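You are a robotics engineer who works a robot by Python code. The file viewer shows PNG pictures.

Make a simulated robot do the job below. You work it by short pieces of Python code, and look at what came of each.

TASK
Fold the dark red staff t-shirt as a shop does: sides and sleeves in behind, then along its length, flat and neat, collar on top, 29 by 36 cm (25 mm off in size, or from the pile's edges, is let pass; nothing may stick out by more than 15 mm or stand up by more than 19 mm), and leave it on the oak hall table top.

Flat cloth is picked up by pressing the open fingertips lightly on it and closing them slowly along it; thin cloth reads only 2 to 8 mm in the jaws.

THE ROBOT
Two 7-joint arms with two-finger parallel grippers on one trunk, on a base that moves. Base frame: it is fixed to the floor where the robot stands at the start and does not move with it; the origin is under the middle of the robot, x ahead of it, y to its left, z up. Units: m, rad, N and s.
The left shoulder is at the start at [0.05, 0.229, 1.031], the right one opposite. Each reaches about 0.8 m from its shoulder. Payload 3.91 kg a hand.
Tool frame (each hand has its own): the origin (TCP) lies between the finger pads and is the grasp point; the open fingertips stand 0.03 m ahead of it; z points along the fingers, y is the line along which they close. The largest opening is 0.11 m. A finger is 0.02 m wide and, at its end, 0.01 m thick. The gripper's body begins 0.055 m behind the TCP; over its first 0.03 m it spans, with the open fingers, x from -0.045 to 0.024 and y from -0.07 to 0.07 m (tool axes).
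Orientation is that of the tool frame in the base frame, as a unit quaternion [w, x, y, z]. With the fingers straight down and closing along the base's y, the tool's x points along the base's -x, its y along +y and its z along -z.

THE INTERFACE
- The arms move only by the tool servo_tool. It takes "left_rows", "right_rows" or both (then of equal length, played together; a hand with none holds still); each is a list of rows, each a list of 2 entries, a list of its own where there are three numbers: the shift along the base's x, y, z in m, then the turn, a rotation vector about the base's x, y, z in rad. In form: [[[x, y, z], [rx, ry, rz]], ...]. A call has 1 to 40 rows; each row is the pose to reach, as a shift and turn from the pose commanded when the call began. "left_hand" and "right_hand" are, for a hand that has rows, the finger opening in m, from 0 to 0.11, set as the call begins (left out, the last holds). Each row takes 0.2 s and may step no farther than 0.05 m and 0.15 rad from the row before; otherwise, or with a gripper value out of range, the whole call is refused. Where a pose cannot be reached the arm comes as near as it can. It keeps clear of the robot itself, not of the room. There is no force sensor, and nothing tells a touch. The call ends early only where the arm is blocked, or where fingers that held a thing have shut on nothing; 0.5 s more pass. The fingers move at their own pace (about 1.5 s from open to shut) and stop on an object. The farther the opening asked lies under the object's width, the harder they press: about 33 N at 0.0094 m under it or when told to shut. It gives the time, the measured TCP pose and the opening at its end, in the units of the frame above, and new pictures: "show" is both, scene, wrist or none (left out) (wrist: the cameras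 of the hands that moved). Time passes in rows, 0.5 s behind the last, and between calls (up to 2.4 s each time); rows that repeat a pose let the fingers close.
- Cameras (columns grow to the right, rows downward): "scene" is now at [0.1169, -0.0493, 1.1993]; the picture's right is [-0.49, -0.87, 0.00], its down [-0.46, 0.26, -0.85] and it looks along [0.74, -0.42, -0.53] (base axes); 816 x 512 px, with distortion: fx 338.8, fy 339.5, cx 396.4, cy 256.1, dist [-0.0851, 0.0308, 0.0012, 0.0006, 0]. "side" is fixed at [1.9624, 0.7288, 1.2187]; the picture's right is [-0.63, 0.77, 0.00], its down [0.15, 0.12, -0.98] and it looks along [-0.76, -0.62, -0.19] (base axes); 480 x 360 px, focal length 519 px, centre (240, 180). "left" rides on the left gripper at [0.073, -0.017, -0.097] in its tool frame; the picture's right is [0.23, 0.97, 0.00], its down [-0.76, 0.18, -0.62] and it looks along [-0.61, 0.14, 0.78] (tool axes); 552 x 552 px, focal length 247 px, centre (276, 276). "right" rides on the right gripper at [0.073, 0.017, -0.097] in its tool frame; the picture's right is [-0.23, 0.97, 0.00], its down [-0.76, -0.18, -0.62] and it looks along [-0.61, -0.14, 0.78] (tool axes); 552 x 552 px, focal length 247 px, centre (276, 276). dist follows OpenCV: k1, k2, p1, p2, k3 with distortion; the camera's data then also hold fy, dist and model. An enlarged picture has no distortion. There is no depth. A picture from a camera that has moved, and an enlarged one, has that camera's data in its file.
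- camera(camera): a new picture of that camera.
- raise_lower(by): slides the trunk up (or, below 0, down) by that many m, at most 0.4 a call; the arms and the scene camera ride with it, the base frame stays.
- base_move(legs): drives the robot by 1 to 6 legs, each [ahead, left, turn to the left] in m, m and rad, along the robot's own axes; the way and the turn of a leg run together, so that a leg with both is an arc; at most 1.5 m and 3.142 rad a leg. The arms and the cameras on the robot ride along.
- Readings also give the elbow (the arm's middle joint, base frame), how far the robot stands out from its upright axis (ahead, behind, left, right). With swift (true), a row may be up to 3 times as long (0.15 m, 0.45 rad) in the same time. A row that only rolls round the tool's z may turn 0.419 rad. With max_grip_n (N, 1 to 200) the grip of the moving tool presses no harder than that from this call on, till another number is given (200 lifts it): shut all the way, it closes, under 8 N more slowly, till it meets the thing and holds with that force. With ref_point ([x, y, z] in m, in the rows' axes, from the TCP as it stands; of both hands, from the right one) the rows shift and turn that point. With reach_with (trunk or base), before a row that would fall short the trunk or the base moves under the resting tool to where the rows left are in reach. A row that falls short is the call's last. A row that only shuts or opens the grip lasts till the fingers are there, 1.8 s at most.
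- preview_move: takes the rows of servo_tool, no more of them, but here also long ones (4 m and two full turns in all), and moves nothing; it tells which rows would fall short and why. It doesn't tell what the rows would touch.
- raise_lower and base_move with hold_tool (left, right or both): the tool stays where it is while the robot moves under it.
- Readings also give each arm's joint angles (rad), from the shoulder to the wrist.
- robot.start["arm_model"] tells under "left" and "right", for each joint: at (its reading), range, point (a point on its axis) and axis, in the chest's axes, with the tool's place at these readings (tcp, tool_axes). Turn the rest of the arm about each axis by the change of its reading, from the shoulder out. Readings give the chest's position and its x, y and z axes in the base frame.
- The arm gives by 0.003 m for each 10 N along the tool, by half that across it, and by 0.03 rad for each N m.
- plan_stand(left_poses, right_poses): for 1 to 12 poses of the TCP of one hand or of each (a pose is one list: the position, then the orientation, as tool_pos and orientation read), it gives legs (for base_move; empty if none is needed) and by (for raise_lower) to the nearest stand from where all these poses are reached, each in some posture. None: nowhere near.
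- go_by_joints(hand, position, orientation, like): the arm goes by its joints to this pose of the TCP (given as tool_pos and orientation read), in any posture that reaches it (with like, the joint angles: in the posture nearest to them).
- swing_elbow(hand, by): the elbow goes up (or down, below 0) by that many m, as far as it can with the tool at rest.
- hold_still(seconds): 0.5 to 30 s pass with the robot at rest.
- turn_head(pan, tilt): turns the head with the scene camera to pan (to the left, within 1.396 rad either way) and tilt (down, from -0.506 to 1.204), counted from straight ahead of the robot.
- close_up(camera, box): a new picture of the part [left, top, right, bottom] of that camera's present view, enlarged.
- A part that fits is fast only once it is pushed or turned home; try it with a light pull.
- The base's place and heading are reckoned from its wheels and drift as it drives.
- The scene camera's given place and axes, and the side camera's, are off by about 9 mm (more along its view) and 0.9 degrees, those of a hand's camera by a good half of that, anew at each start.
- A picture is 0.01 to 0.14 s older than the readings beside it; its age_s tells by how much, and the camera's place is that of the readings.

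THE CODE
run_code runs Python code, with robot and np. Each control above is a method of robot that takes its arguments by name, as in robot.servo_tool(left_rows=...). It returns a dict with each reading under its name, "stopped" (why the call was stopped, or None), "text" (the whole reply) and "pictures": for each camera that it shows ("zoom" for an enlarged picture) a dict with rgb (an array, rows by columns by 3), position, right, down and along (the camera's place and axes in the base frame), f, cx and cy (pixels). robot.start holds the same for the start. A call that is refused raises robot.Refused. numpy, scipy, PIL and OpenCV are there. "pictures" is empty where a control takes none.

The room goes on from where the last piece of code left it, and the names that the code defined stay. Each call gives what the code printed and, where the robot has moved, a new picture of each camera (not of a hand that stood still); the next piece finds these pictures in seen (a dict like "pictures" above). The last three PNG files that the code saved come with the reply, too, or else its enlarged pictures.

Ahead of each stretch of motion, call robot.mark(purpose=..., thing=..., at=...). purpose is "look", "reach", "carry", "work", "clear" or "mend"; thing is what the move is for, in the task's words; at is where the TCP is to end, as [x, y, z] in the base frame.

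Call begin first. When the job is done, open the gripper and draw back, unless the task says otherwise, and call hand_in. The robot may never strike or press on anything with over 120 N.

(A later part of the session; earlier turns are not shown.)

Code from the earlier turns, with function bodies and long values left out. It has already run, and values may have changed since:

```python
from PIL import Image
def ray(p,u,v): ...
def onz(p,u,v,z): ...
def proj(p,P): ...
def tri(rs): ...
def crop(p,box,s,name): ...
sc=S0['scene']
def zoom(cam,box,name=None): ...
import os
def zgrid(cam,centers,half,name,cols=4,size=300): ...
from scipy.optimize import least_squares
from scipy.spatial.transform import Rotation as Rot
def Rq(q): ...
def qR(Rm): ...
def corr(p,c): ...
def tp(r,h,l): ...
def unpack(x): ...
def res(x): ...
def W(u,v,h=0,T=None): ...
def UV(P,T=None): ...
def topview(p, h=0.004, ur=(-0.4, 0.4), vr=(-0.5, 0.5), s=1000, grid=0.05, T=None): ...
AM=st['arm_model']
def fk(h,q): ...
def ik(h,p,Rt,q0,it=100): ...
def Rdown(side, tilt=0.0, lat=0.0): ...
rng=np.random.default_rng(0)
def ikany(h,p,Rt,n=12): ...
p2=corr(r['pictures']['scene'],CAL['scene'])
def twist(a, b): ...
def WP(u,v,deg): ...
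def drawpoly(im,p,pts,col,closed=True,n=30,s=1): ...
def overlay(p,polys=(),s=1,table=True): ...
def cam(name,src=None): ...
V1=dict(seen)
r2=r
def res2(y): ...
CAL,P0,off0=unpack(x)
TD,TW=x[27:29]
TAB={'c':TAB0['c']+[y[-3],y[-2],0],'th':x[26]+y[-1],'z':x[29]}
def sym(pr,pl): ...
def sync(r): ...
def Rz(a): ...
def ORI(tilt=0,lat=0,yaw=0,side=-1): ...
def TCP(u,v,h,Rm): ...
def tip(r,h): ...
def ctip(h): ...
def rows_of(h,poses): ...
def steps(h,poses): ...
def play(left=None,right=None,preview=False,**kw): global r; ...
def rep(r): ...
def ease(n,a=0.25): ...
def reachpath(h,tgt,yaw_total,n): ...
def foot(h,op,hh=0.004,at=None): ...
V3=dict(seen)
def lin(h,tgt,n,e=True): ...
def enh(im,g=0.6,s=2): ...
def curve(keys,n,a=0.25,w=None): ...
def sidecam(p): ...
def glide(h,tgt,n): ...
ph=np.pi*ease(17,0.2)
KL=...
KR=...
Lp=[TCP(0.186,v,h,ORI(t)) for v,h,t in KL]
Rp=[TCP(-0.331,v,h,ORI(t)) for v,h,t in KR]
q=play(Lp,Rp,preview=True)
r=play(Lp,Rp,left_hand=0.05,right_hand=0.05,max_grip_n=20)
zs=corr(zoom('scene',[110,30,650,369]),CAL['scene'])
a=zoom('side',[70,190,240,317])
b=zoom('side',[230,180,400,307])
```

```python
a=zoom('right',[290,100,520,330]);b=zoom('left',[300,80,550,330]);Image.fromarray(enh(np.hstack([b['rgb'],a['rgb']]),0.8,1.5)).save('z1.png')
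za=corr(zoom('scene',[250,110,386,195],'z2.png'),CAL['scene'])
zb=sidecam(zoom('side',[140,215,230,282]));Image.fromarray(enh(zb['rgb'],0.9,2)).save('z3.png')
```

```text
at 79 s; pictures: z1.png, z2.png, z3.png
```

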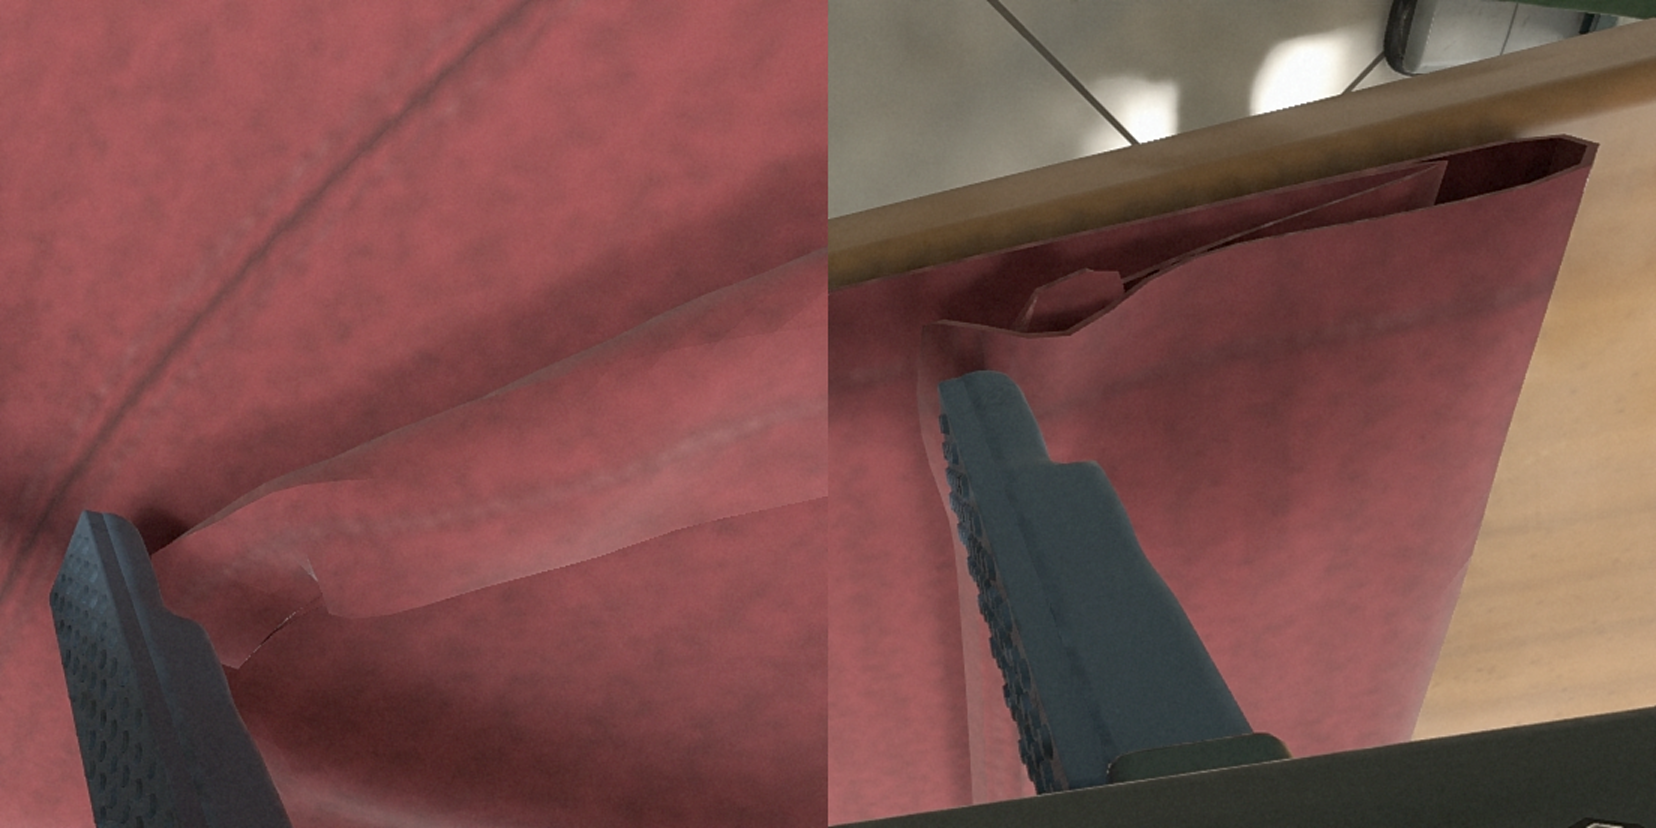

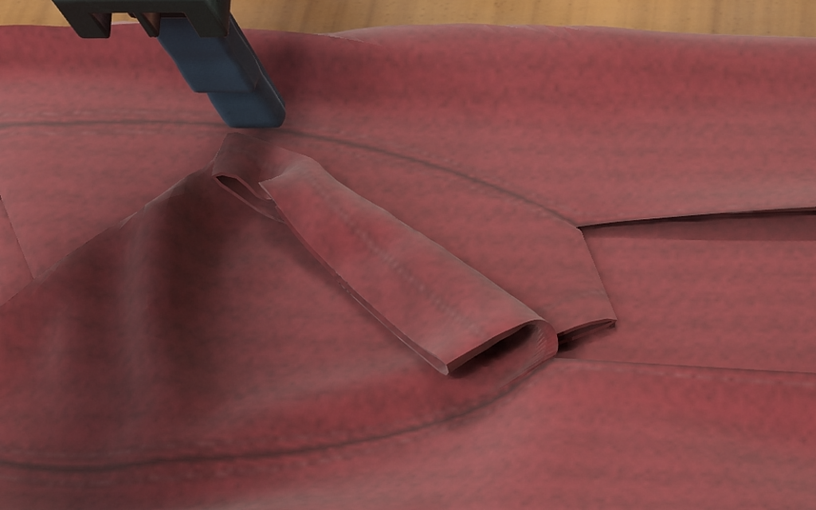

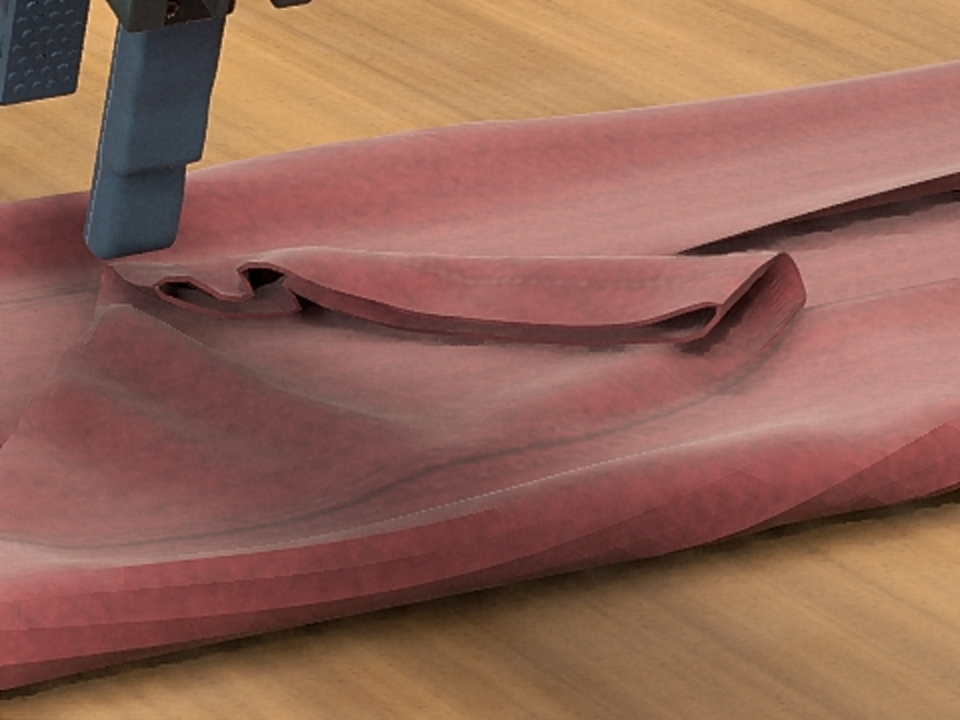

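```python
for n,a,b in(('cuff corner',(447,374),(705,335)),('loop top',(541,320),(783,253)),('tip',(214,177),(157,287)),('kink',(262,183),(243,267)),('armpit2',(556,357),(803,305))):
    P,e=tri([ray(za,*a),ray(zb,b[0]/2,b[1]/2)]);print(n,UV(P).round(4),np.round(e,4))
for v_,h_ in((0.0,0.03),(0.07,0.012)):pass
for yaw in(-0.9,0.9):
    print(yaw,UV(W(0,0)+ORI(0,0,yaw)[:,1]).round(2),UV(W(0,0)+ORI(0,0,yaw)[:,0]).round(2))
```

```text
cuff corner [0.0974 0.1138 0.0193] [0.0002 0.0002]
loop top [0.0678 0.0998 0.0294] [0.0004 0.0004]
tip [0.1899 0.0209 0.0227] [0.0003 0.0003]
kink [0.1712 0.028  0.0258] [0.0001 0.0001]
armpit2 [0.0646 0.1032 0.0171] [0.0003 0.0003]
-0.9 [0.78 0.62 0.  ] [-0.62  0.78  0.  ]
0.9 [-0.78  0.62  0.  ] [-0.62 -0.78  0.  ]
at 79 s; pictures: none, as the robot has not moved
```

```python
def ORS(tx,yaw=0.8,ty=0):
    R0=ORI(ty,0,yaw);ax=np.cross(R0[:,2],R0[:,0]);return Rot.from_rotvec(ax*tx).as_matrix()@R0
print((UV(W(0,0)+ORS(.25)[:,2])).round(2))
# u,v,h,yaw,tilt ahead,tilt along sweep
C1=curve([(0.186,-0.04,0.035,0,.42,0),(0.183,-0.025,0.06,.1,.35,0),(0.165,0.055,0.065,.55,.1,0),(0.150,0.097,0.035,.78,0,0),(0.145,0.091,0.016,.8,0,0)],10,a=.2,w=[1,1,1,.15,.1,.1])
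C2=[(0.145-0.66*d,0.091-0.75*d,0.0145+max(0,d-0.07)*0.4,.8,0,0.3*max(0,d-0.03)/0.07) for d in np.arange(1,9)*0.0125]
C3=[(0.076,0.014,0.05,.75,0,.3),(0.076,0.025,0.08,.65,0,.25)]
Lp=[TCP(u,v,h,ORS(tx,yw,ty)) for u,v,h,yw,ty,tx in list(C1)+C2+C3]
Rp=lin('right',TCP(-0.335,0.11,0.085,ORI()),5);Rp=Rp+[Rp[-1]]*(len(Lp)-len(Rp))
print(steps('left',Lp),steps('right',Rp))
q=play(Lp,Rp,preview=True)
if 'every row is in reach' in q['text']:
    robot.mark(purpose='mend',thing='turned-back cuff of the second sleeve',at=Lp[-3][0].tolist())
    r=play(Lp,Rp,left_hand=0.06);rep(r)
    zs=corr(zoom('scene',[110,30,650,369]),CAL['scene'])
    Image.fromarray(topview(zs,h=0.01,ur=(-.40,.40),vr=(-.15,.35),s=1300)).save('z1.png')
    a=zoom('side',[70,190,240,317]);b=zoom('side',[230,180,400,307]);Image.fromarray(enh(np.hstack([a['rgb'],b['rgb']]),0.9,1.8)).save('z2.png')
```

```text
[-0.17 -0.18 -0.97]
(np.float64(0.0318), 0.134) (np.float64(0.0156), 0.0)
every row is in reach
left tip [0.0756 0.026  0.0802] cmd [0.076 0.025 0.08 ] rot err [-0.001  0.    -0.004] open 0.06 q [1.534, 0.276, -1.658, 0.726, -1.401, 1.26, -0.503]
right tip [-0.3349  0.1114  0.0848] cmd [-0.335  0.11   0.085] rot err [ 0.002 -0.002  0.003] open 0.0504 q [1.62, 0.649, -1.754, 1.175, -1.473, 1.443, 2.087]
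at 83 s; pictures: scene, right, left, side, z1.png, z2.png
```

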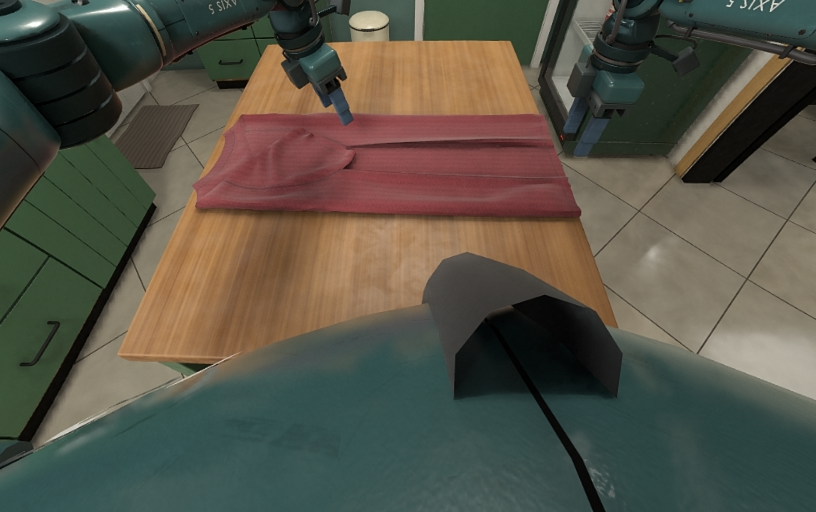

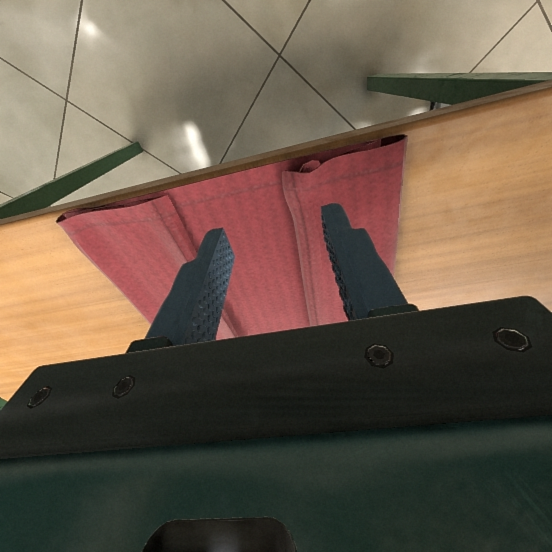

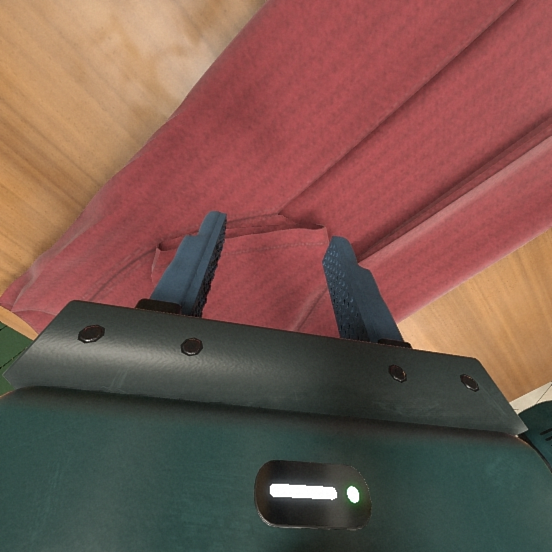

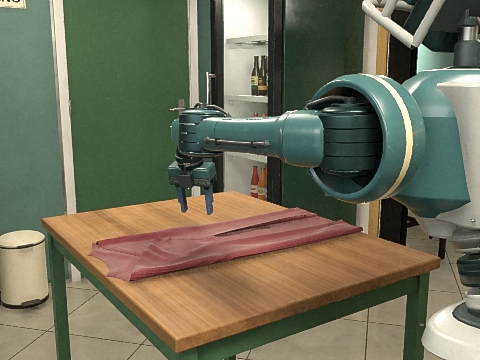

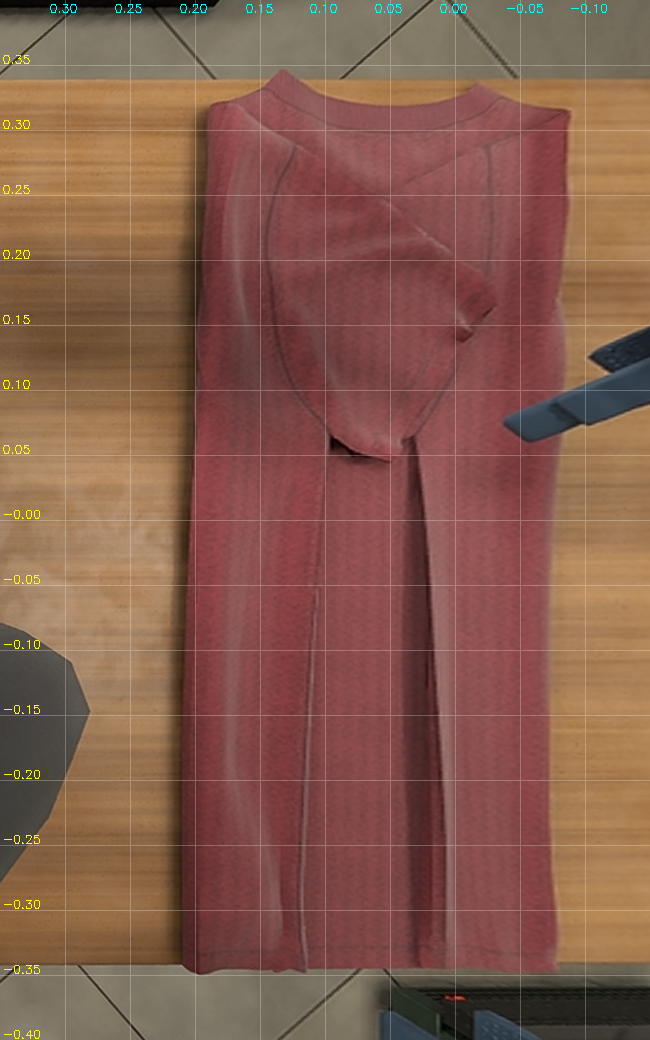

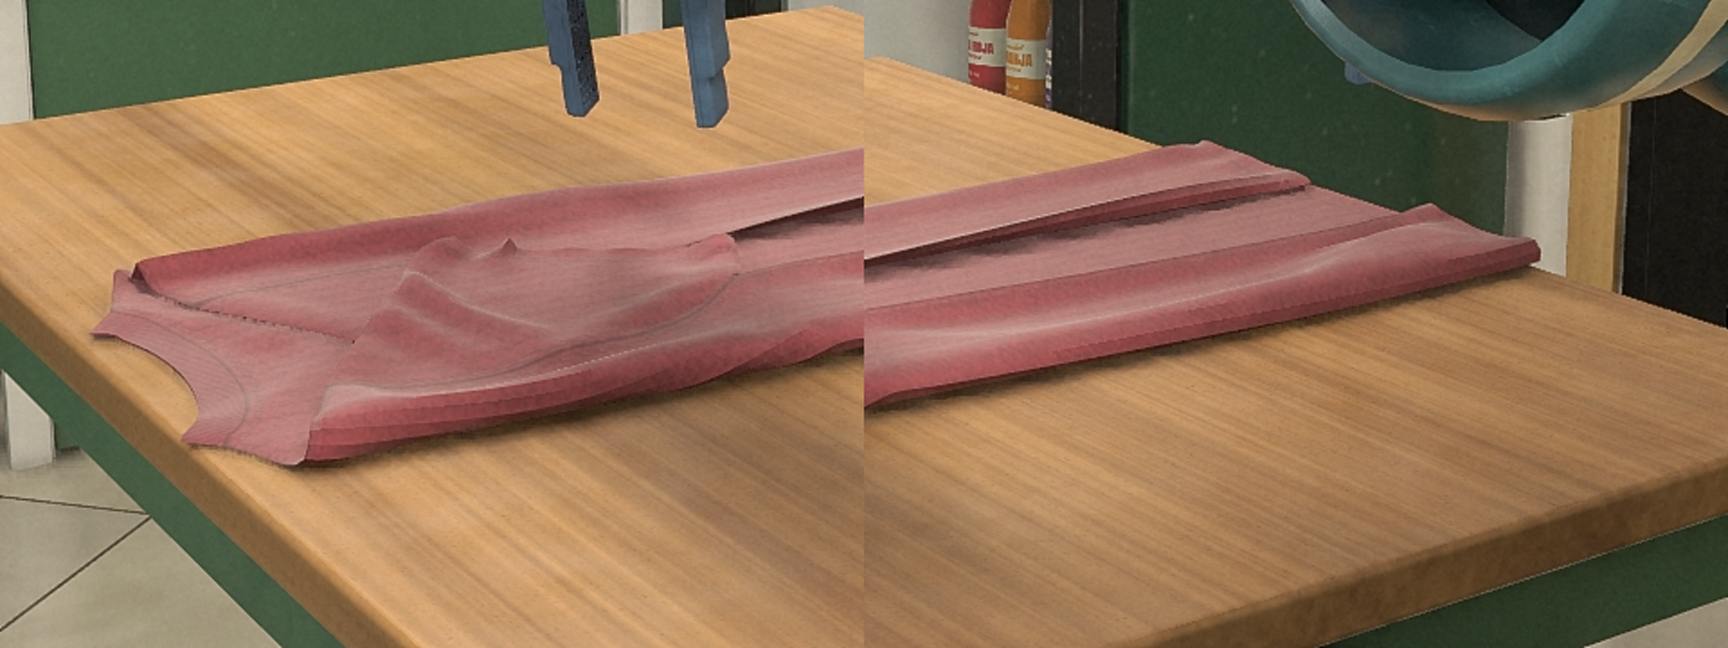

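```python
pA=corr(V1['scene'],CAL['scene']);pB=corr(V3['scene'],CAL['scene'])
P,e=tri([ray(pA,707,50),ray(pB,33,12)]);print('counter corner',UV(P).round(3),np.round(e,3))
P,e=tri([ray(corr(sc,CAL['scene']),265,156),ray(p2,608,79)]);print('handle?',UV(P).round(3),np.round(e,3))
P,e=tri([ray(pA,628,75),ray(pB,8,77)]);print('handle',UV(P).round(3),np.round(e,3))
for q_ in((112,162),(290,174),(440,189)): print('plinth',UV(onz(pA,*q_,0)).round(2))
for cz in(1.131,):
  for d_ in(.40,.44):
    for nm,xr,hh,tilt in(('press',d_+0.03,-0.02,0.6),('grip',d_-0.01,0.005,1.1),('grip',d_-0.01,0.005,0.95),('top',d_,0.33,0.3),('top',d_,0.33,0.0)):
        for h,sg,side in(('left',1,-1),('left',1,1),('right',-1,-1)):
            Rm=Rdown(side,tilt);s=ikany(h,np.array([xr,sg*.103,0.80+hh-cz])-0.03*Rm[:,2],Rm,4)
            print(d_,nm,tilt,h,side,len(s),s[0].round(2) if s else None)
```

```text
counter corner [ 1.11  -0.503  0.075] [0.009 0.009]
handle? [ 0.964  0.218 -0.038] [0. 0.]
handle [ 1.068 -0.236 -0.003] [0.013 0.013]
plinth [ 1.24  3.24 -0.8 ]
plinth [ 1.27  1.63 -0.8 ]
plinth [ 1.26  0.56 -0.8 ]
0.4 press 0.6 left -1 4 [ 1.73  0.35 -2.39  2.13 -2.54  1.12  0.63]
0.4 press 0.6 left 1 4 [ 1.8   0.27 -2.47  2.13 -2.53  1.06 -2.42]
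0.4 press 0.6 right -1 4 [ 1.68  0.39 -2.33  2.13 -2.54  1.16 -2.57]
0.4 grip 1.1 left -1 0 None
0.4 grip 1.1 left 1 0 None
0.4 grip 1.1 right -1 0 None
0.4 grip 0.95 left -1 0 None
0.4 grip 0.95 left 1 0 None
0.4 grip 0.95 right -1 0 None
0.4 top 0.3 left -1 4 [ 2.62  0.52 -2.06  1.95 -0.98  1.31 -0.38]
0.4 top 0.3 left 1 2 [ 2.43  0.59 -1.83  1.95 -1.12  1.47  2.85]
0.4 top 0.3 right -1 2 [ 2.42  0.59 -1.82  1.95 -1.12  1.47  2.85]
0.4 top 0.0 left -1 4 [ 2.5   0.46 -2.06  1.7  -0.77  1.51 -0.56]
0.4 top 0.0 left 1 2 [ 2.72  0.3  -2.38  1.71 -0.51  1.35  2.36]
0.4 top 0.0 right -1 2 [ 2.22  0.53 -1.69  1.71 -0.99  1.71  2.75]
0.44 press 0.6 left -1 4 [ 1.75  0.35 -2.38  2.   -2.47  1.02  0.54]
0.44 press 0.6 left 1 4 [ 1.79  0.3  -2.44  2.   -2.47  0.98 -2.54]
0.44 press 0.6 right -1 4 [ 1.68  0.4  -2.3   2.   -2.49  1.07 -2.68]
0.44 grip 1.1 left -1 0 None
0.44 grip 1.1 left 1 0 None
0.44 grip 1.1 right -1 0 None
0.44 grip 0.95 left -1 0 None
0.44 grip 0.95 left 1 0 None
0.44 grip 0.95 right -1 0 None
0.44 top 0.3 left -1 4 [ 2.56  0.48 -2.08  1.82 -1.01  1.31 -0.47]
0.44 top 0.3 left 1 2 [ 2.46  0.52 -1.97  1.82 -1.09  1.39  2.72]
0.44 top 0.3 right -1 2 [ 2.24  0.57 -1.69  1.82 -1.25  1.58  2.8 ]
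0.44 top 0.0 left -1 4 [ 2.43  0.4  -2.07  1.55 -0.8   1.54 -0.65]
0.44 top 0.0 left 1 2 [ 2.46  0.39 -2.11  1.55 -0.77  1.52  2.47]
0.44 top 0.0 right -1 2 [ 2.36  0.43 -1.96  1.55 -0.87  1.59  2.55]
at 83 s; pictures: none, as the robot has not moved
```

```python
def cr(p,box,s): 
    im=Image.fromarray(p['rgb']).crop(box);return np.array(im.resize((im.width*s,im.height*s),Image.BICUBIC))
zc=corr(zoom('scene',[0,0,200,125]),CAL['scene'])
A=cr(pA,(580,20,740,120),5);B=zc['rgb'][:500,:800]
Image.fromarray(np.vstack([A,B])).save('z1.png')
def ikall(h,p,Rt,n=25):
    lo,hi=np.array(AM[h]['range']).T;out=[]
    for k in range(n):
        q0=rng.uniform(lo+.1,hi-.1);q0[0]=rng.uniform(0.3,2.2);q0[1]=rng.uniform(0.1,1.3);q0[2]=rng.uniform(-2.3,0);q0[3]=rng.uniform(1.2,2.3)
        q,e=ik(h,np.array(p),Rt,q0,60)
        if e<1e-3: out.append((round(float(np.min(np.minimum(q-lo,hi-q))),2),q.round(2)))
    return sorted(out,key=lambda a:-a[0])
for cz in(1.131,1.03):
  for xr,tilt in((.41,0.8),(.41,1.0),(.45,1.1)):
    for side in(-1,1):
        Rm=Rdown(side,tilt);s=ikall('left',np.array([xr,.103,0.805-cz])-0.03*Rm[:,2],Rm,14)
        print(cz,xr,tilt,side,len(s),s[:2])
```

```text
1.131 0.41 0.8 -1 14 [(0.24, array([ 1.56,  0.43, -2.28,  2.27,  0.34, -1.47, -2.5 ])), (0.24, array([-0.21, -0.04, -0.48,  2.27, -0.43, -1.34,  1.91]))]
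1.131 0.41 0.8 1 9 [(0.24, array([ 0.43,  0.58, -1.13,  2.27, -0.11, -1.6 , -0.37])), (0.24, array([ 0.86,  0.66, -1.57,  2.27,  0.06, -1.61, -0.  ]))]
1.131 0.41 1.0 -1 11 [(0.24, array([-0.42, -0.16, -0.41,  2.25,  2.6 ,  0.92, -1.31])), (0.19, array([ 1.11,  0.59, -1.98,  2.25, -0.13, -1.66, -2.81]))]
1.131 0.41 1.0 1 9 [(0.26, array([ 0.86,  0.65, -1.73,  2.25, -0.24, -1.62,  0.12])), (0.26, array([ 0.65,  0.66, -1.52,  2.25, -0.32, -1.58, -0.04]))]
1.131 0.45 1.1 -1 10 [(0.38, array([-0.01,  0.36, -0.76,  2.13, -0.59, -1.14,  2.51])), (0.36, array([-0.28, -0.04, -0.43,  2.13, -0.58, -0.87,  2.02]))]
1.131 0.45 1.1 1 9 [(0.38, array([ 0.97,  0.62, -1.82,  2.13, -0.27, -1.55,  0.22])), (0.38, array([ 0.05,  0.41, -0.83,  2.13, -0.58, -1.19, -0.56]))]
1.03 0.41 0.8 -1 12 [(0.08, array([ 1.99,  0.4 , -2.27,  2.43, -2.46,  1.37,  0.69])), (0.08, array([-0.06, -0.3 , -0.46,  2.43, -0.54, -1.66,  1.62]))]
1.03 0.41 0.8 1 8 [(0.08, array([ 1.74,  0.54, -2.04,  2.43,  0.62, -1.54,  0.48])), (0.08, array([ 1.51,  0.62, -1.84,  2.43,  0.55, -1.65,  0.3 ]))]
1.03 0.41 1.0 -1 13 [(0.05, array([ 0.59,  0.57, -1.17,  2.47, -0.18, -1.79,  2.76])), (0.05, array([-0.23, -0.21, -0.51,  2.47, -0.57, -1.33,  1.71]))]
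1.03 0.41 1.0 1 11 [(0.05, array([ 1.01,  0.64, -1.56,  2.47,  0.02, -1.82, -0.  ])), (0.05, array([ 0.91,  0.64, -1.47,  2.47, -0.03, -1.82, -0.09]))]
1.03 0.45 1.1 -1 14 [(0.16, array([-0.18, -0.22, -0.43,  2.36, -0.53, -1.16,  1.72])), (0.16, array([ 1.38,  0.61, -1.92,  2.36,  0.07, -1.7 , -2.84]))]
1.03 0.45 1.1 1 7 [(0.16, array([ 1.1 ,  0.66, -1.64,  2.36, -0.05, -1.7 ,  0.05])), (0.16, array([ 0.46,  0.53, -1.03,  2.36, -0.31, -1.6 , -0.49]))]
at 83 s; pictures: z1.png
```

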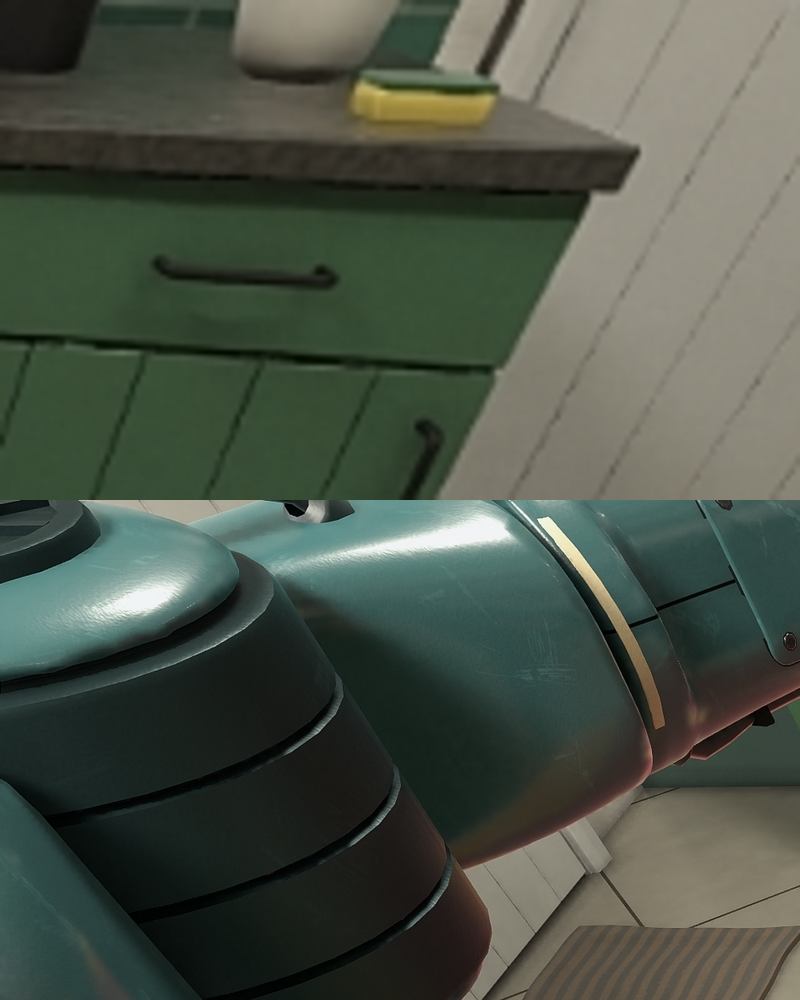

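```python
pC=corr(r2['pictures']['scene'],CAL['scene'])
for n,a,b in(('top corner',(707.8,49.8),(52,67.5)),('bottom corner',(704,58),(57.5,78)),('drawer corner',(679.5,93.8),(81,125)),('door handle top',(665.5,105.5),(86,142))):
    P,e=tri([ray(pA,*a),ray(pC,*b)]);print(n,UV(P).round(3),np.round(e,3))
def chain(h,q0,poses,cz):
    q=np.array(q0);lo,hi=np.array(AM[h]['range']).T
    for nm,(xr,yr,hh,tilt,beta) in poses:
        sg=1 if h=='left' else -1
        R0=Rdown(sg,tilt);Rm=Rot.from_rotvec(np.cross(R0[:,2],-R0[:,0])*beta).as_matrix()@R0
        q,e=ik(h,np.array([xr,yr,0.80+hh-cz])-0.03*Rm[:,2],Rm,q)
        _,_,pts,_=fk(h,q)
        print(nm,round(e,4),q.round(2),'margin',np.min(np.minimum(q-lo,hi-q)).round(2),'elbow',(pts[3]+[0,0,cz]).round(2),'wrist',(pts[5]+[0,0,cz]).round(2))
d_=0.42
poses=[('hover',(d_+.02,.103,.06,.65,0)),('press',(d_+0.025,.103,-0.025,.65,0)),('drag',(d_-0.02,.103,-0.025,1.0,0)),('grip',(d_-.012,.103,.005,1.15,0)),('up',(d_-.012,.103,.1,.9,0)),('up',(d_,.103,.2,.55,0)),('top',(d_+.02,.103,.34,.2,0)),('fwd',(d_+.15,.103,.28,.1,0)),('after base',(.35,.103,.28,.1,0)),('down',(.45,.103,.15,0,0)),('end',(.55,.103,.03,-.2,0)),('wipe',(.62,.103,.03,0,0))]
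chain('left',[1.5,.5,-2.1,2.1,.6,-1.4,.4],poses,1.131)
```

```text
top corner [ 1.12  -0.514  0.085] [0.002 0.002]
bottom corner [ 1.138 -0.526  0.052] [0.002 0.002]
drawer corner [ 1.159 -0.514 -0.099] [0.001 0.001]
door handle top [ 1.141 -0.472 -0.146] [0.003 0.003]
hover 0.0 [ 1.65  0.58 -2.02  2.24  0.7  -1.36  0.31] margin 0.27 elbow [0.32 0.38 1.14] wrist [0.31 0.1  1.04]
press 0.0 [ 1.47  0.52 -2.12  2.08  0.48 -1.27  0.38] margin 0.43 elbow [0.33 0.37 1.09] wrist [0.31 0.1  0.95]
drag 0.0 [ 1.29  0.43 -2.29  2.19 -0.05 -1.68  0.63] margin 0.28 elbow [0.32 0.34 1.04] wrist [0.21 0.1  0.89]
grip 0.0 [ 1.3   0.41 -2.32  2.21 -0.16 -1.8   0.64] margin 0.21 elbow [0.33 0.34 1.04] wrist [0.21 0.1  0.89]
up 0.0 [ 1.57  0.56 -2.01  2.45  0.41 -1.68  0.45] margin 0.06 elbow [0.32 0.38 1.12] wrist [0.24 0.1  1.04]
up 0.0 [ 1.85  0.66 -1.63  2.28  1.26 -1.54  0.07] margin 0.23 elbow [0.3 0.4 1.2] wrist [0.3  0.1  1.19]
top 0.0001 [ 2.05  0.53 -1.45  1.71  1.85 -1.79 -0.35] margin 0.21 elbow [0.29 0.37 1.26] wrist [0.4  0.1  1.36]
fwd 0.0 [ 1.89  0.31 -1.56  1.1   1.72 -1.73 -0.76] margin 0.27 elbow [0.34 0.3  1.23] wrist [0.55 0.1  1.3 ]
after base 0.0001 [ 1.99  0.63 -1.43  2.06  1.95 -1.73 -0.09] margin 0.28 elbow [0.29 0.4  1.24] wrist [0.33 0.1  1.3 ]
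down 0.0001 [ 1.7   0.55 -1.62  1.75  1.69 -1.58 -0.37] margin 0.43 elbow [0.32 0.38 1.17] wrist [0.45 0.1  1.17]
end 0.0 [ 1.47  0.22 -1.69  0.92  1.71 -1.55 -0.88] margin 0.46 elbow [0.35 0.28 1.1 ] wrist [0.59 0.1  1.05]
wipe 0.0 [ 1.47  0.11 -1.69  0.67  1.61 -1.41 -1.01] margin 0.51 elbow [0.36 0.24 1.1 ] wrist [0.62 0.1  1.05]
at 83 s; pictures: none, as the robot has not moved
```

```python
robot.mark(purpose='reach',thing='dark red staff t-shirt, shoulders at the collar end',at=W(0.32,0.155,0.04).tolist())
Lp=lin('left',TCP(0.20,0.16,0.2,ORI(0.1,0,0.3)),7);Rp=lin('right',TCP(-0.335,0.16,0.2,ORI(0.1)),7)
print(steps('left',Lp),steps('right',Rp))
r=play(Lp,Rp);rep(r);print(r['stands out'])
a=np.array(r['robot x, y, heading']);legs=[]
for b in(WP(0.28,0.77,-105),WP(0.57,0.70,-135),WP(0.695,0.42,-168),WP(0.735,0.056,-180)):
    legs.append(twist(a,b));a=b
print(legs)
r=robot.base_move(legs=legs);print(r['text']);sync(r);print(UV(r['chest position']))
Image.fromarray(overlay(cam('scene',r['pictures']),[],2)).save('z1.png')
```

```text
(np.float64(0.0374), 0.075) (np.float64(0.0221), 0.017)
left tip [0.2003 0.1603 0.2002] cmd [0.2  0.16 0.2 ] rot err [-0.     0.004  0.004] open 0.06 q [1.876, 0.806, -1.745, 1.529, -1.443, 1.571, -0.564]
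right tip [-0.3357  0.1606  0.1996] cmd [-0.335  0.16   0.2  ] rot err [ 0.001 -0.001  0.   ] open 0.0504 q [1.854, 0.841, -1.71, 1.538, -1.449, 1.571, 2.262]
[0.58, 0.3, 0.5, 0.51]
[[-0.12372146140856764, 0.3335600699054135, -0.2583406311587635], [-0.08534985045276368, 0.289442399792437, -0.5235987755982987], [0.0240838231365758, 0.30998045996243706, -0.5759586531581289], [-0.0017356857670589709, 0.36685724754338633, -0.2094395102393194]]
time_s: 97.3
left_tool_pos: [1.1017, -0.4417, 1.029]
left_orientation: [-0.036, 0.701, 0.711, -0.033]
left_opening: 0.06
left_joint angles: [1.876, 0.806, -1.745, 1.531, -1.443, 1.571, -0.56]
left_elbow: [1.2988, -0.6829, 1.197]
right_tool_pos: [1.2544, 0.0702, 1.0291]
right_orientation: [-0.039, 0.8, 0.598, -0.03]
right_opening: 0.0504
right_joint angles: [1.854, 0.84, -1.71, 1.538, -1.447, 1.573, 2.262]
right_elbow: [1.5549, 0.1649, 1.1909]
trunk travel left (down, up): [-0.352, 0.151]
robot x, y, heading: [1.6826, -0.3371, 2.854]
stands out: [0.58, 0.3, 0.5, 0.51]
chest position: [1.6815, -0.338, 1.1317]
chest axes: [[-0.9592, 0.2827, 0.0], [-0.2827, -0.9592, 0.0003], [0.0001, 0.0003, 1.0]]
head pan, tilt: [0.002, 1.0]
[0.73852355 0.05995516 0.33242811]
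at 97 s; pictures: scene, right, left, side, z1.png
```

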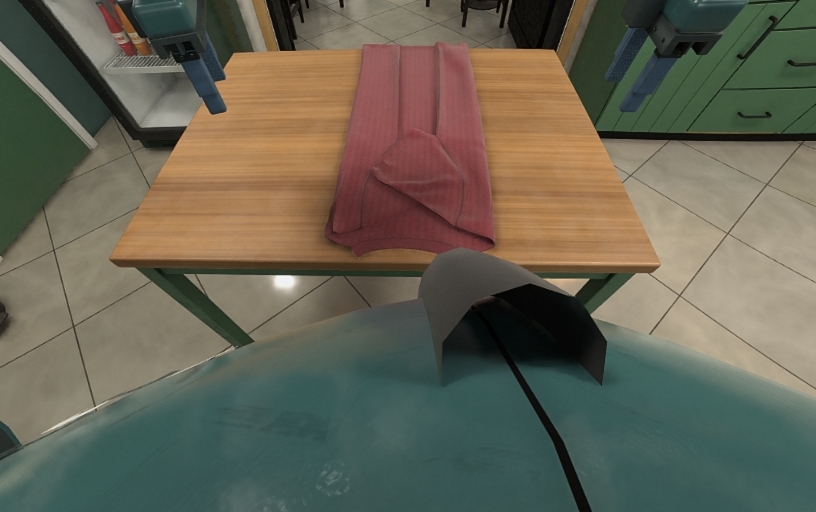

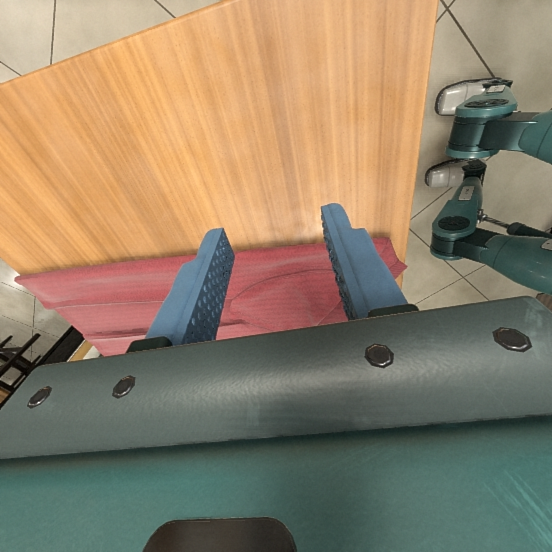

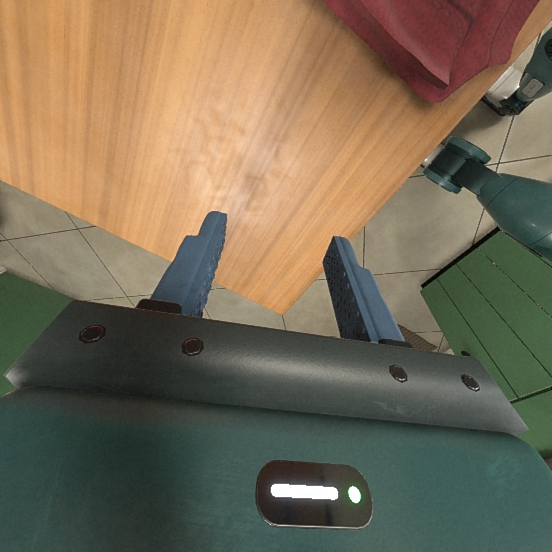

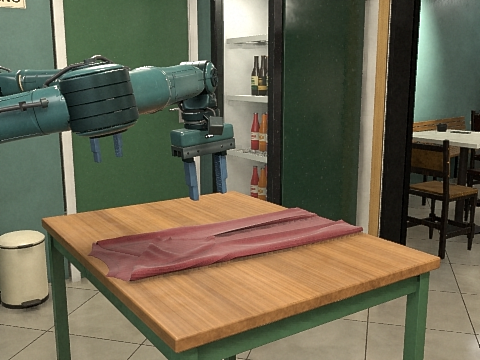

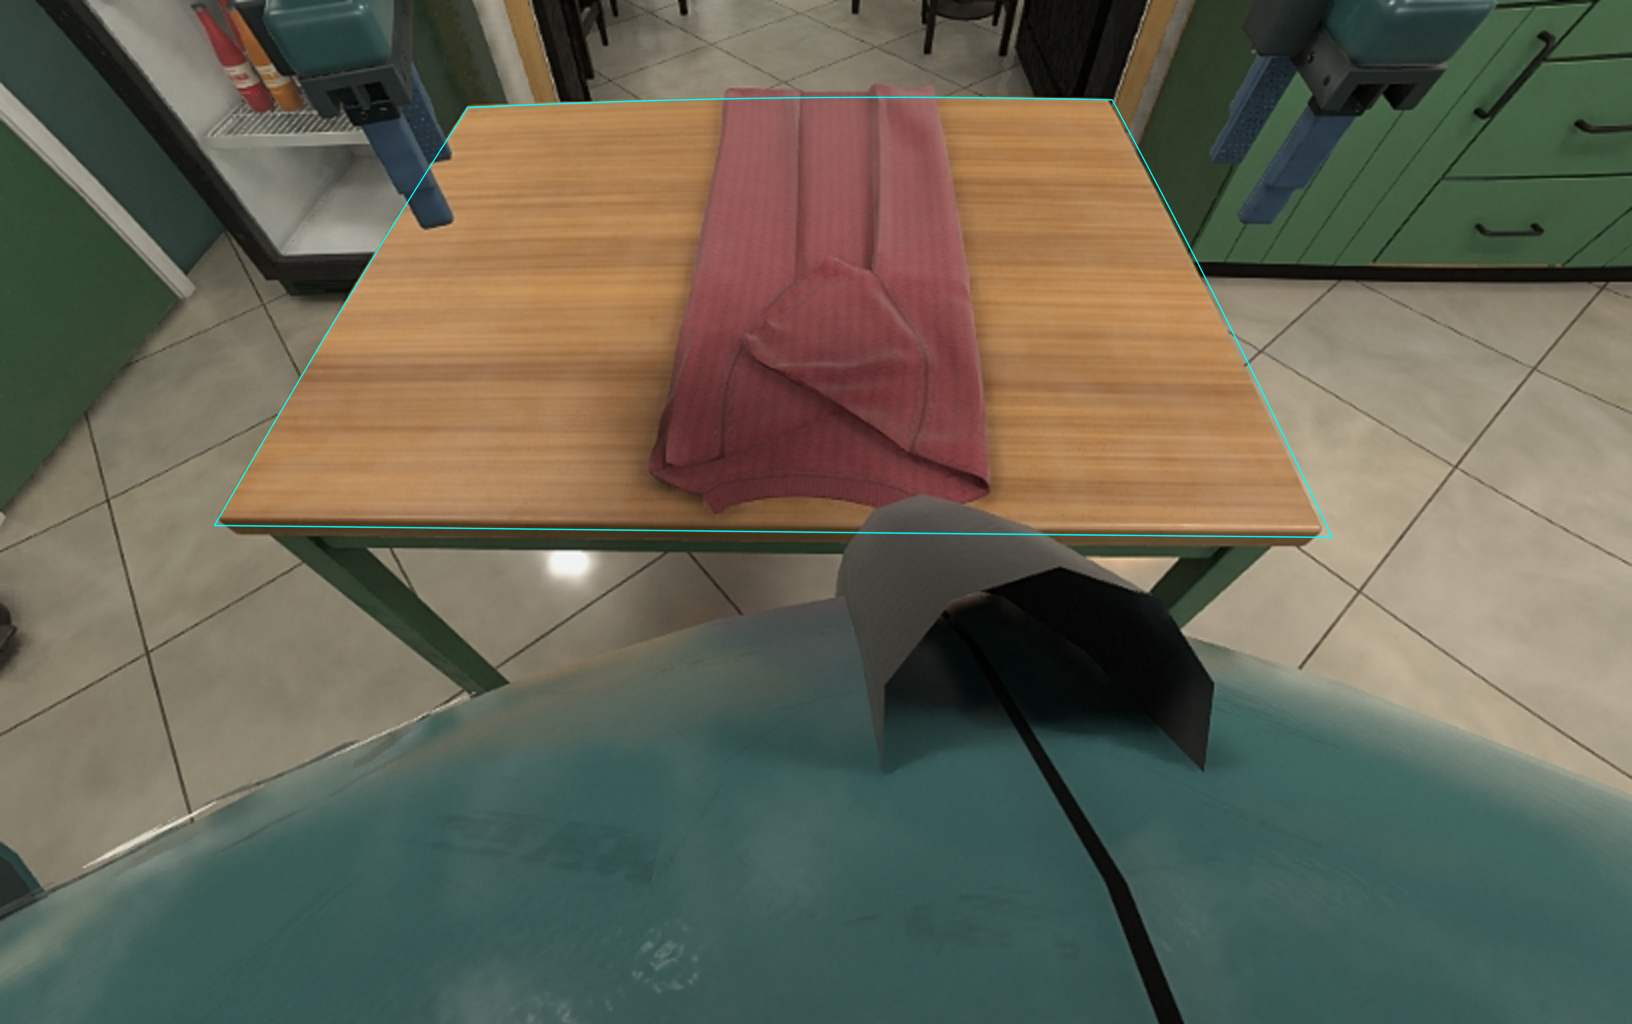

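```python
cur=dict(seen);r4=r
g4=zgrid('scene',[(111,260),(660,266),(233,53),(556,50),(357,255),(326,235),(494,243),(455,224)],10,'z1a.png')
g4L=zgrid('left',[(281,313),(433,102),(505,62),(448,86)],10,'z1b.png')
g4R=zgrid('right',[(406,266),(389,239),(16,279),(437,10)],10,'z1c.png')
g4D=zgrid('side',[(195,197),(221,190),(98,160),(119,154)],10,'z1d.png')
Image.fromarray(np.vstack([np.array(Image.open(f)) for f in('z1a.png','z1b.png','z1c.png','z1d.png')])).save('y1.png')
for f in('z1a.png','z1b.png','z1c.png','z1d.png'): os.remove(f)
```

```text
at 97 s; pictures: y1.png
```

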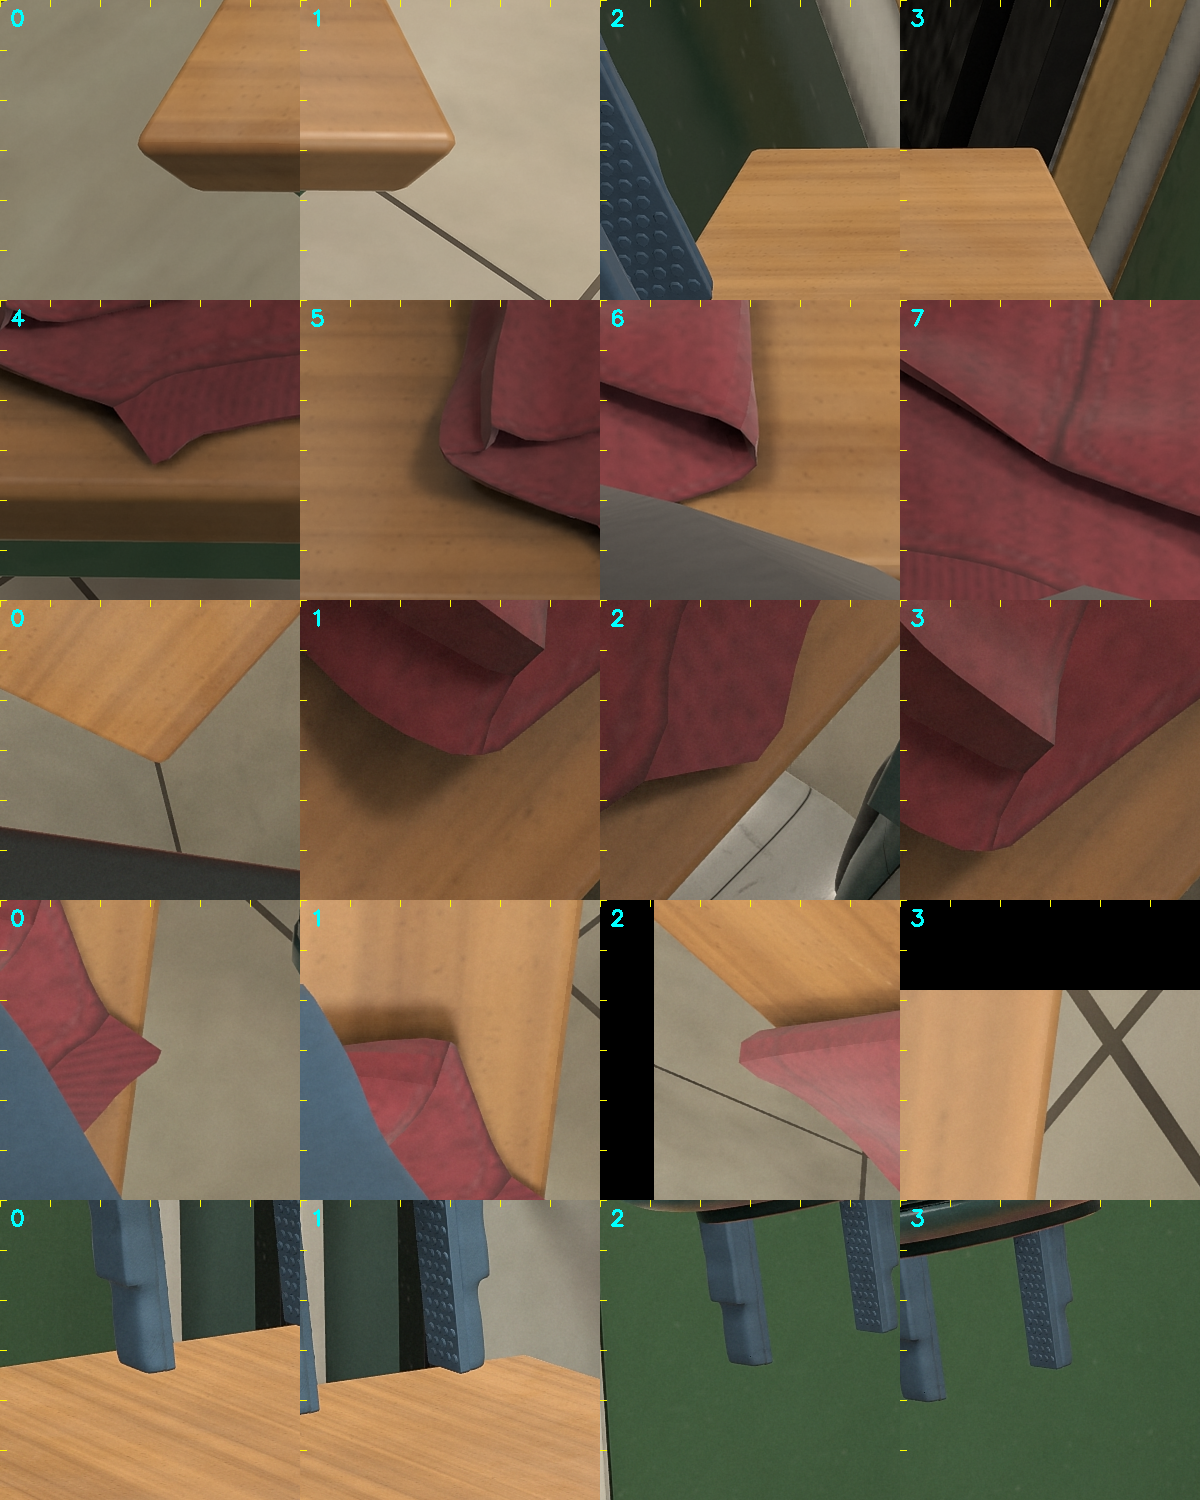

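```python
def fit_table(ob,T0):
    def f(y):
        T={'c':T0['c']+[y[0],y[1],0],'th':T0['th']+y[2],'z':T0['z']};out=[]
        for p,u,v,(a,b) in ob: out+=list(proj(p,W(a*TD/2,b*TW/2,-0.001,T))[0]-[u,v])
        return np.array(out)
    s=least_squares(f,[0,0,0]);print(s.x.round(4),s.fun.round(1))
    return {'c':T0['c']+[s.x[0],s.x[1],0],'th':T0['th']+s.x[2],'z':T0['z']}
cs=lambda p:corr(p,CAL['scene'])
TABL=dict(TAB)
TAB=fit_table([(cs(g4[0]),136,144,(1,-1)),(cs(g4[1]),158,141,(1,1)),(cs(g4[2]),153,149,(-1,-1)),(cs(g4[3]),139,148,(-1,1)),(corr(g4L[0],CAL['left']),162,165,(1,-1))],TAB)
HEAD=-np.pi
print('robot',UV(r4['chest position']).round(4),np.degrees(np.arctan2(r4['chest axes'][0][1],r4['chest axes'][0][0])-TAB['th']))
for n,A,B in(('collar tip L',(cs(g4[4]),158,163),(corr(g4L[2],CAL['left']),165,155)),('corner L',(cs(g4[5]),143,154),(corr(g4L[1],CAL['left']),182,152)),('flap top L',(cs(g4[5]),197,129),(corr(g4L[3],CAL['left']),154,144)),('corner R',(cs(g4[6]),156,163),(corr(g4R[1],CAL['right']),152,143))):
    P,e=tri([ray(*A),ray(*B)]);print(n,UV(P).round(4),np.round(e,4))
print('tip R',UV(onz(corr(g4R[0],CAL['right']),160,152,TAB['z']+.003)).round(4),'edge R',UV(onz(corr(g4R[0],CAL['right']),146,100,TAB['z']-.002)).round(4),'edge L',UV(onz(corr(g4L[2],CAL['left']),186,170,TAB['z']-.002)).round(4))
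zs=cs(zoom('scene',[220,25,620,276]))
Image.fromarray(topview(zs,h=0.008,ur=(-.40,.40),vr=(-.15,.3),s=1400)).save('z1.png')
```

```text
[-0.0069 -0.0011  0.001 ] [ 3.3  3.4 -2.2  2.4  2.1  2.2 -2.7 -1.7 -1.9 -0.9]
robot [0.7449 0.0622 0.3324] 180.46487645927576
collar tip L [ 0.3431 -0.028   0.0023] [0.0016 0.0016]
corner L [ 0.3103 -0.0828  0.0141] [0.001 0.001]
flap top L [ 0.3053 -0.0689  0.0181] [0.0019 0.0019]
corner R [0.3232 0.1876 0.0077] [0.0021 0.0021]
tip R [0.3548 0.131  0.003 ] edge R [ 0.3518  0.1442 -0.002 ] edge L [ 0.3502 -0.0275 -0.002 ]
at 97 s; pictures: z1.png
```

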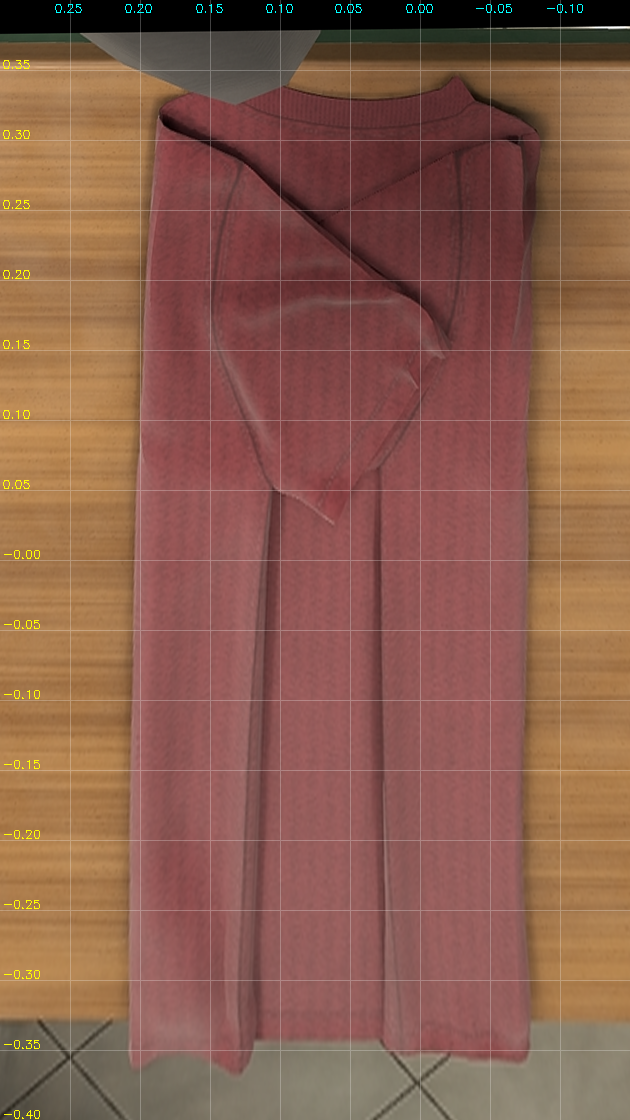

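```python
SIDE={'left':1,'right':-1}
def O2(h,tilt): return ORI(tilt,0,0,SIDE[h])
def chest(r): return np.array(r['chest position']),np.array(r['chest axes']).T
def ikw(h,pose,q0,rr=None):
    c,A=chest(rr or r);return ik(h,A.T@(pose[0]-c),A.T@pose[1],q0)
tg={'left':TCP(0.27,-0.11,0.19,O2('left',0.5)),'right':TCP(0.27,0.225,0.19,O2('right',0.5))}
like={}
for h in tg:
    q,e=ikw(h,tg[h],[1.75,.7,-1.8,2.0,1.1,-1.4,.1]);like[h]=q;print(h,q.round(2),e)
    q0=np.array(r[h+'_joint angles']);c,A=chest(r)
    for s in np.linspace(0,1,7):
        t,Rm,_,_=fk(h,q0+(q-q0)*s);print('   ',UV(c+A@(t+0.03*Rm[:,2])).round(2))
```

```text
left [ 1.87  0.85 -1.74  2.13  1.29 -1.37 -0.26] 3.4906337632806384e-06
    [ 0.22 -0.21  0.2 ]
    [ 0.23 -0.05  0.24]
    [0.23 0.04 0.33]
    [0.19 0.05 0.39]
    [0.15 0.01 0.38]
    [ 0.17 -0.05  0.28]
    [ 0.27 -0.11  0.19]
right [ 1.88  0.84 -1.74  2.14  1.29 -1.39 -0.23] 1.7934649669148208e-06
    [0.21 0.33 0.2 ]
    [0.23 0.17 0.24]
    [0.23 0.08 0.33]
    [0.19 0.07 0.4 ]
    [0.15 0.11 0.38]
    [0.17 0.16 0.28]
    [0.27 0.22 0.19]
at 97 s; pictures: none, as the robot has not moved
```

```python
for h in('left','right'):
    robot.mark(purpose='reach',thing='dark red staff t-shirt, shoulders at the collar end',at=tg[h][0].tolist())
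    r=robot.go_by_joints(hand=h,position=tg[h][0].tolist(),orientation=[float(a) for a in qR(tg[h][1])],like=like[h].tolist())
    print(r['stopped'],r['time_s'])
sync(r);rep(r);print(r['chest position'])
def UP(h,u,v,hh,tilt,op):
    # pose with the far finger's pad tip edge at (u,v,hh)
    Rm=O2(h,tilt);fw=W(-1,0)-W(0,0);y=Rm[:,1]*np.sign(Rm[:,1]@fw)
    return (W(u,v,hh)-y*op/2-0.03*Rm[:,2],Rm)
def uptip(r,h):
    Rm=Rq(r[h+'_orientation']);fw=W(-1,0)-W(0,0);y=Rm[:,1]*np.sign(Rm[:,1]@fw)
    return UV(np.array(r[h+'_tool_pos'])+0.03*Rm[:,2]+y*r[h+'_opening']/2)
VV={'left':-0.05,'right':0.157}
def plan(h):
    v=VV[h]
    return [UP(h,0.30,v,0.07,.62,.1),UP(h,0.268,v,0.005,.65,.1),UP(h,0.31,v,0.005,.8,.1),UP(h,0.346,v,0.005,.92,.1),TCP(0.359,v,0.006,O2(h,1.02)),TCP(0.35,v,0.1,O2(h,.75)),TCP(0.34,v,0.22,O2(h,.45)),TCP(0.32,v,0.35,O2(h,.3)),TCP(0.18,v,0.25,O2(h,.1))]
q=play(plan('left'),plan('right'),preview=True)
```

```text
None 101.7
None 106.2
left tip [ 0.2701 -0.1102  0.19  ] cmd [ 0.2701 -0.1102  0.19  ] rot err [0. 0. 0.] open 0.06 q [1.838, 0.853, -1.698, 2.133, 1.278, -1.395, -0.264]
right tip [0.2699 0.2247 0.1902] cmd [0.2699 0.2247 0.1902] rot err [0. 0. 0.] open 0.0504 q [1.836, 0.845, -1.691, 2.136, 1.281, -1.412, -0.241]
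[1.6813, -0.3387, 1.1317]
every row is in reach
at 106 s; pictures: scene, right, left, side
```

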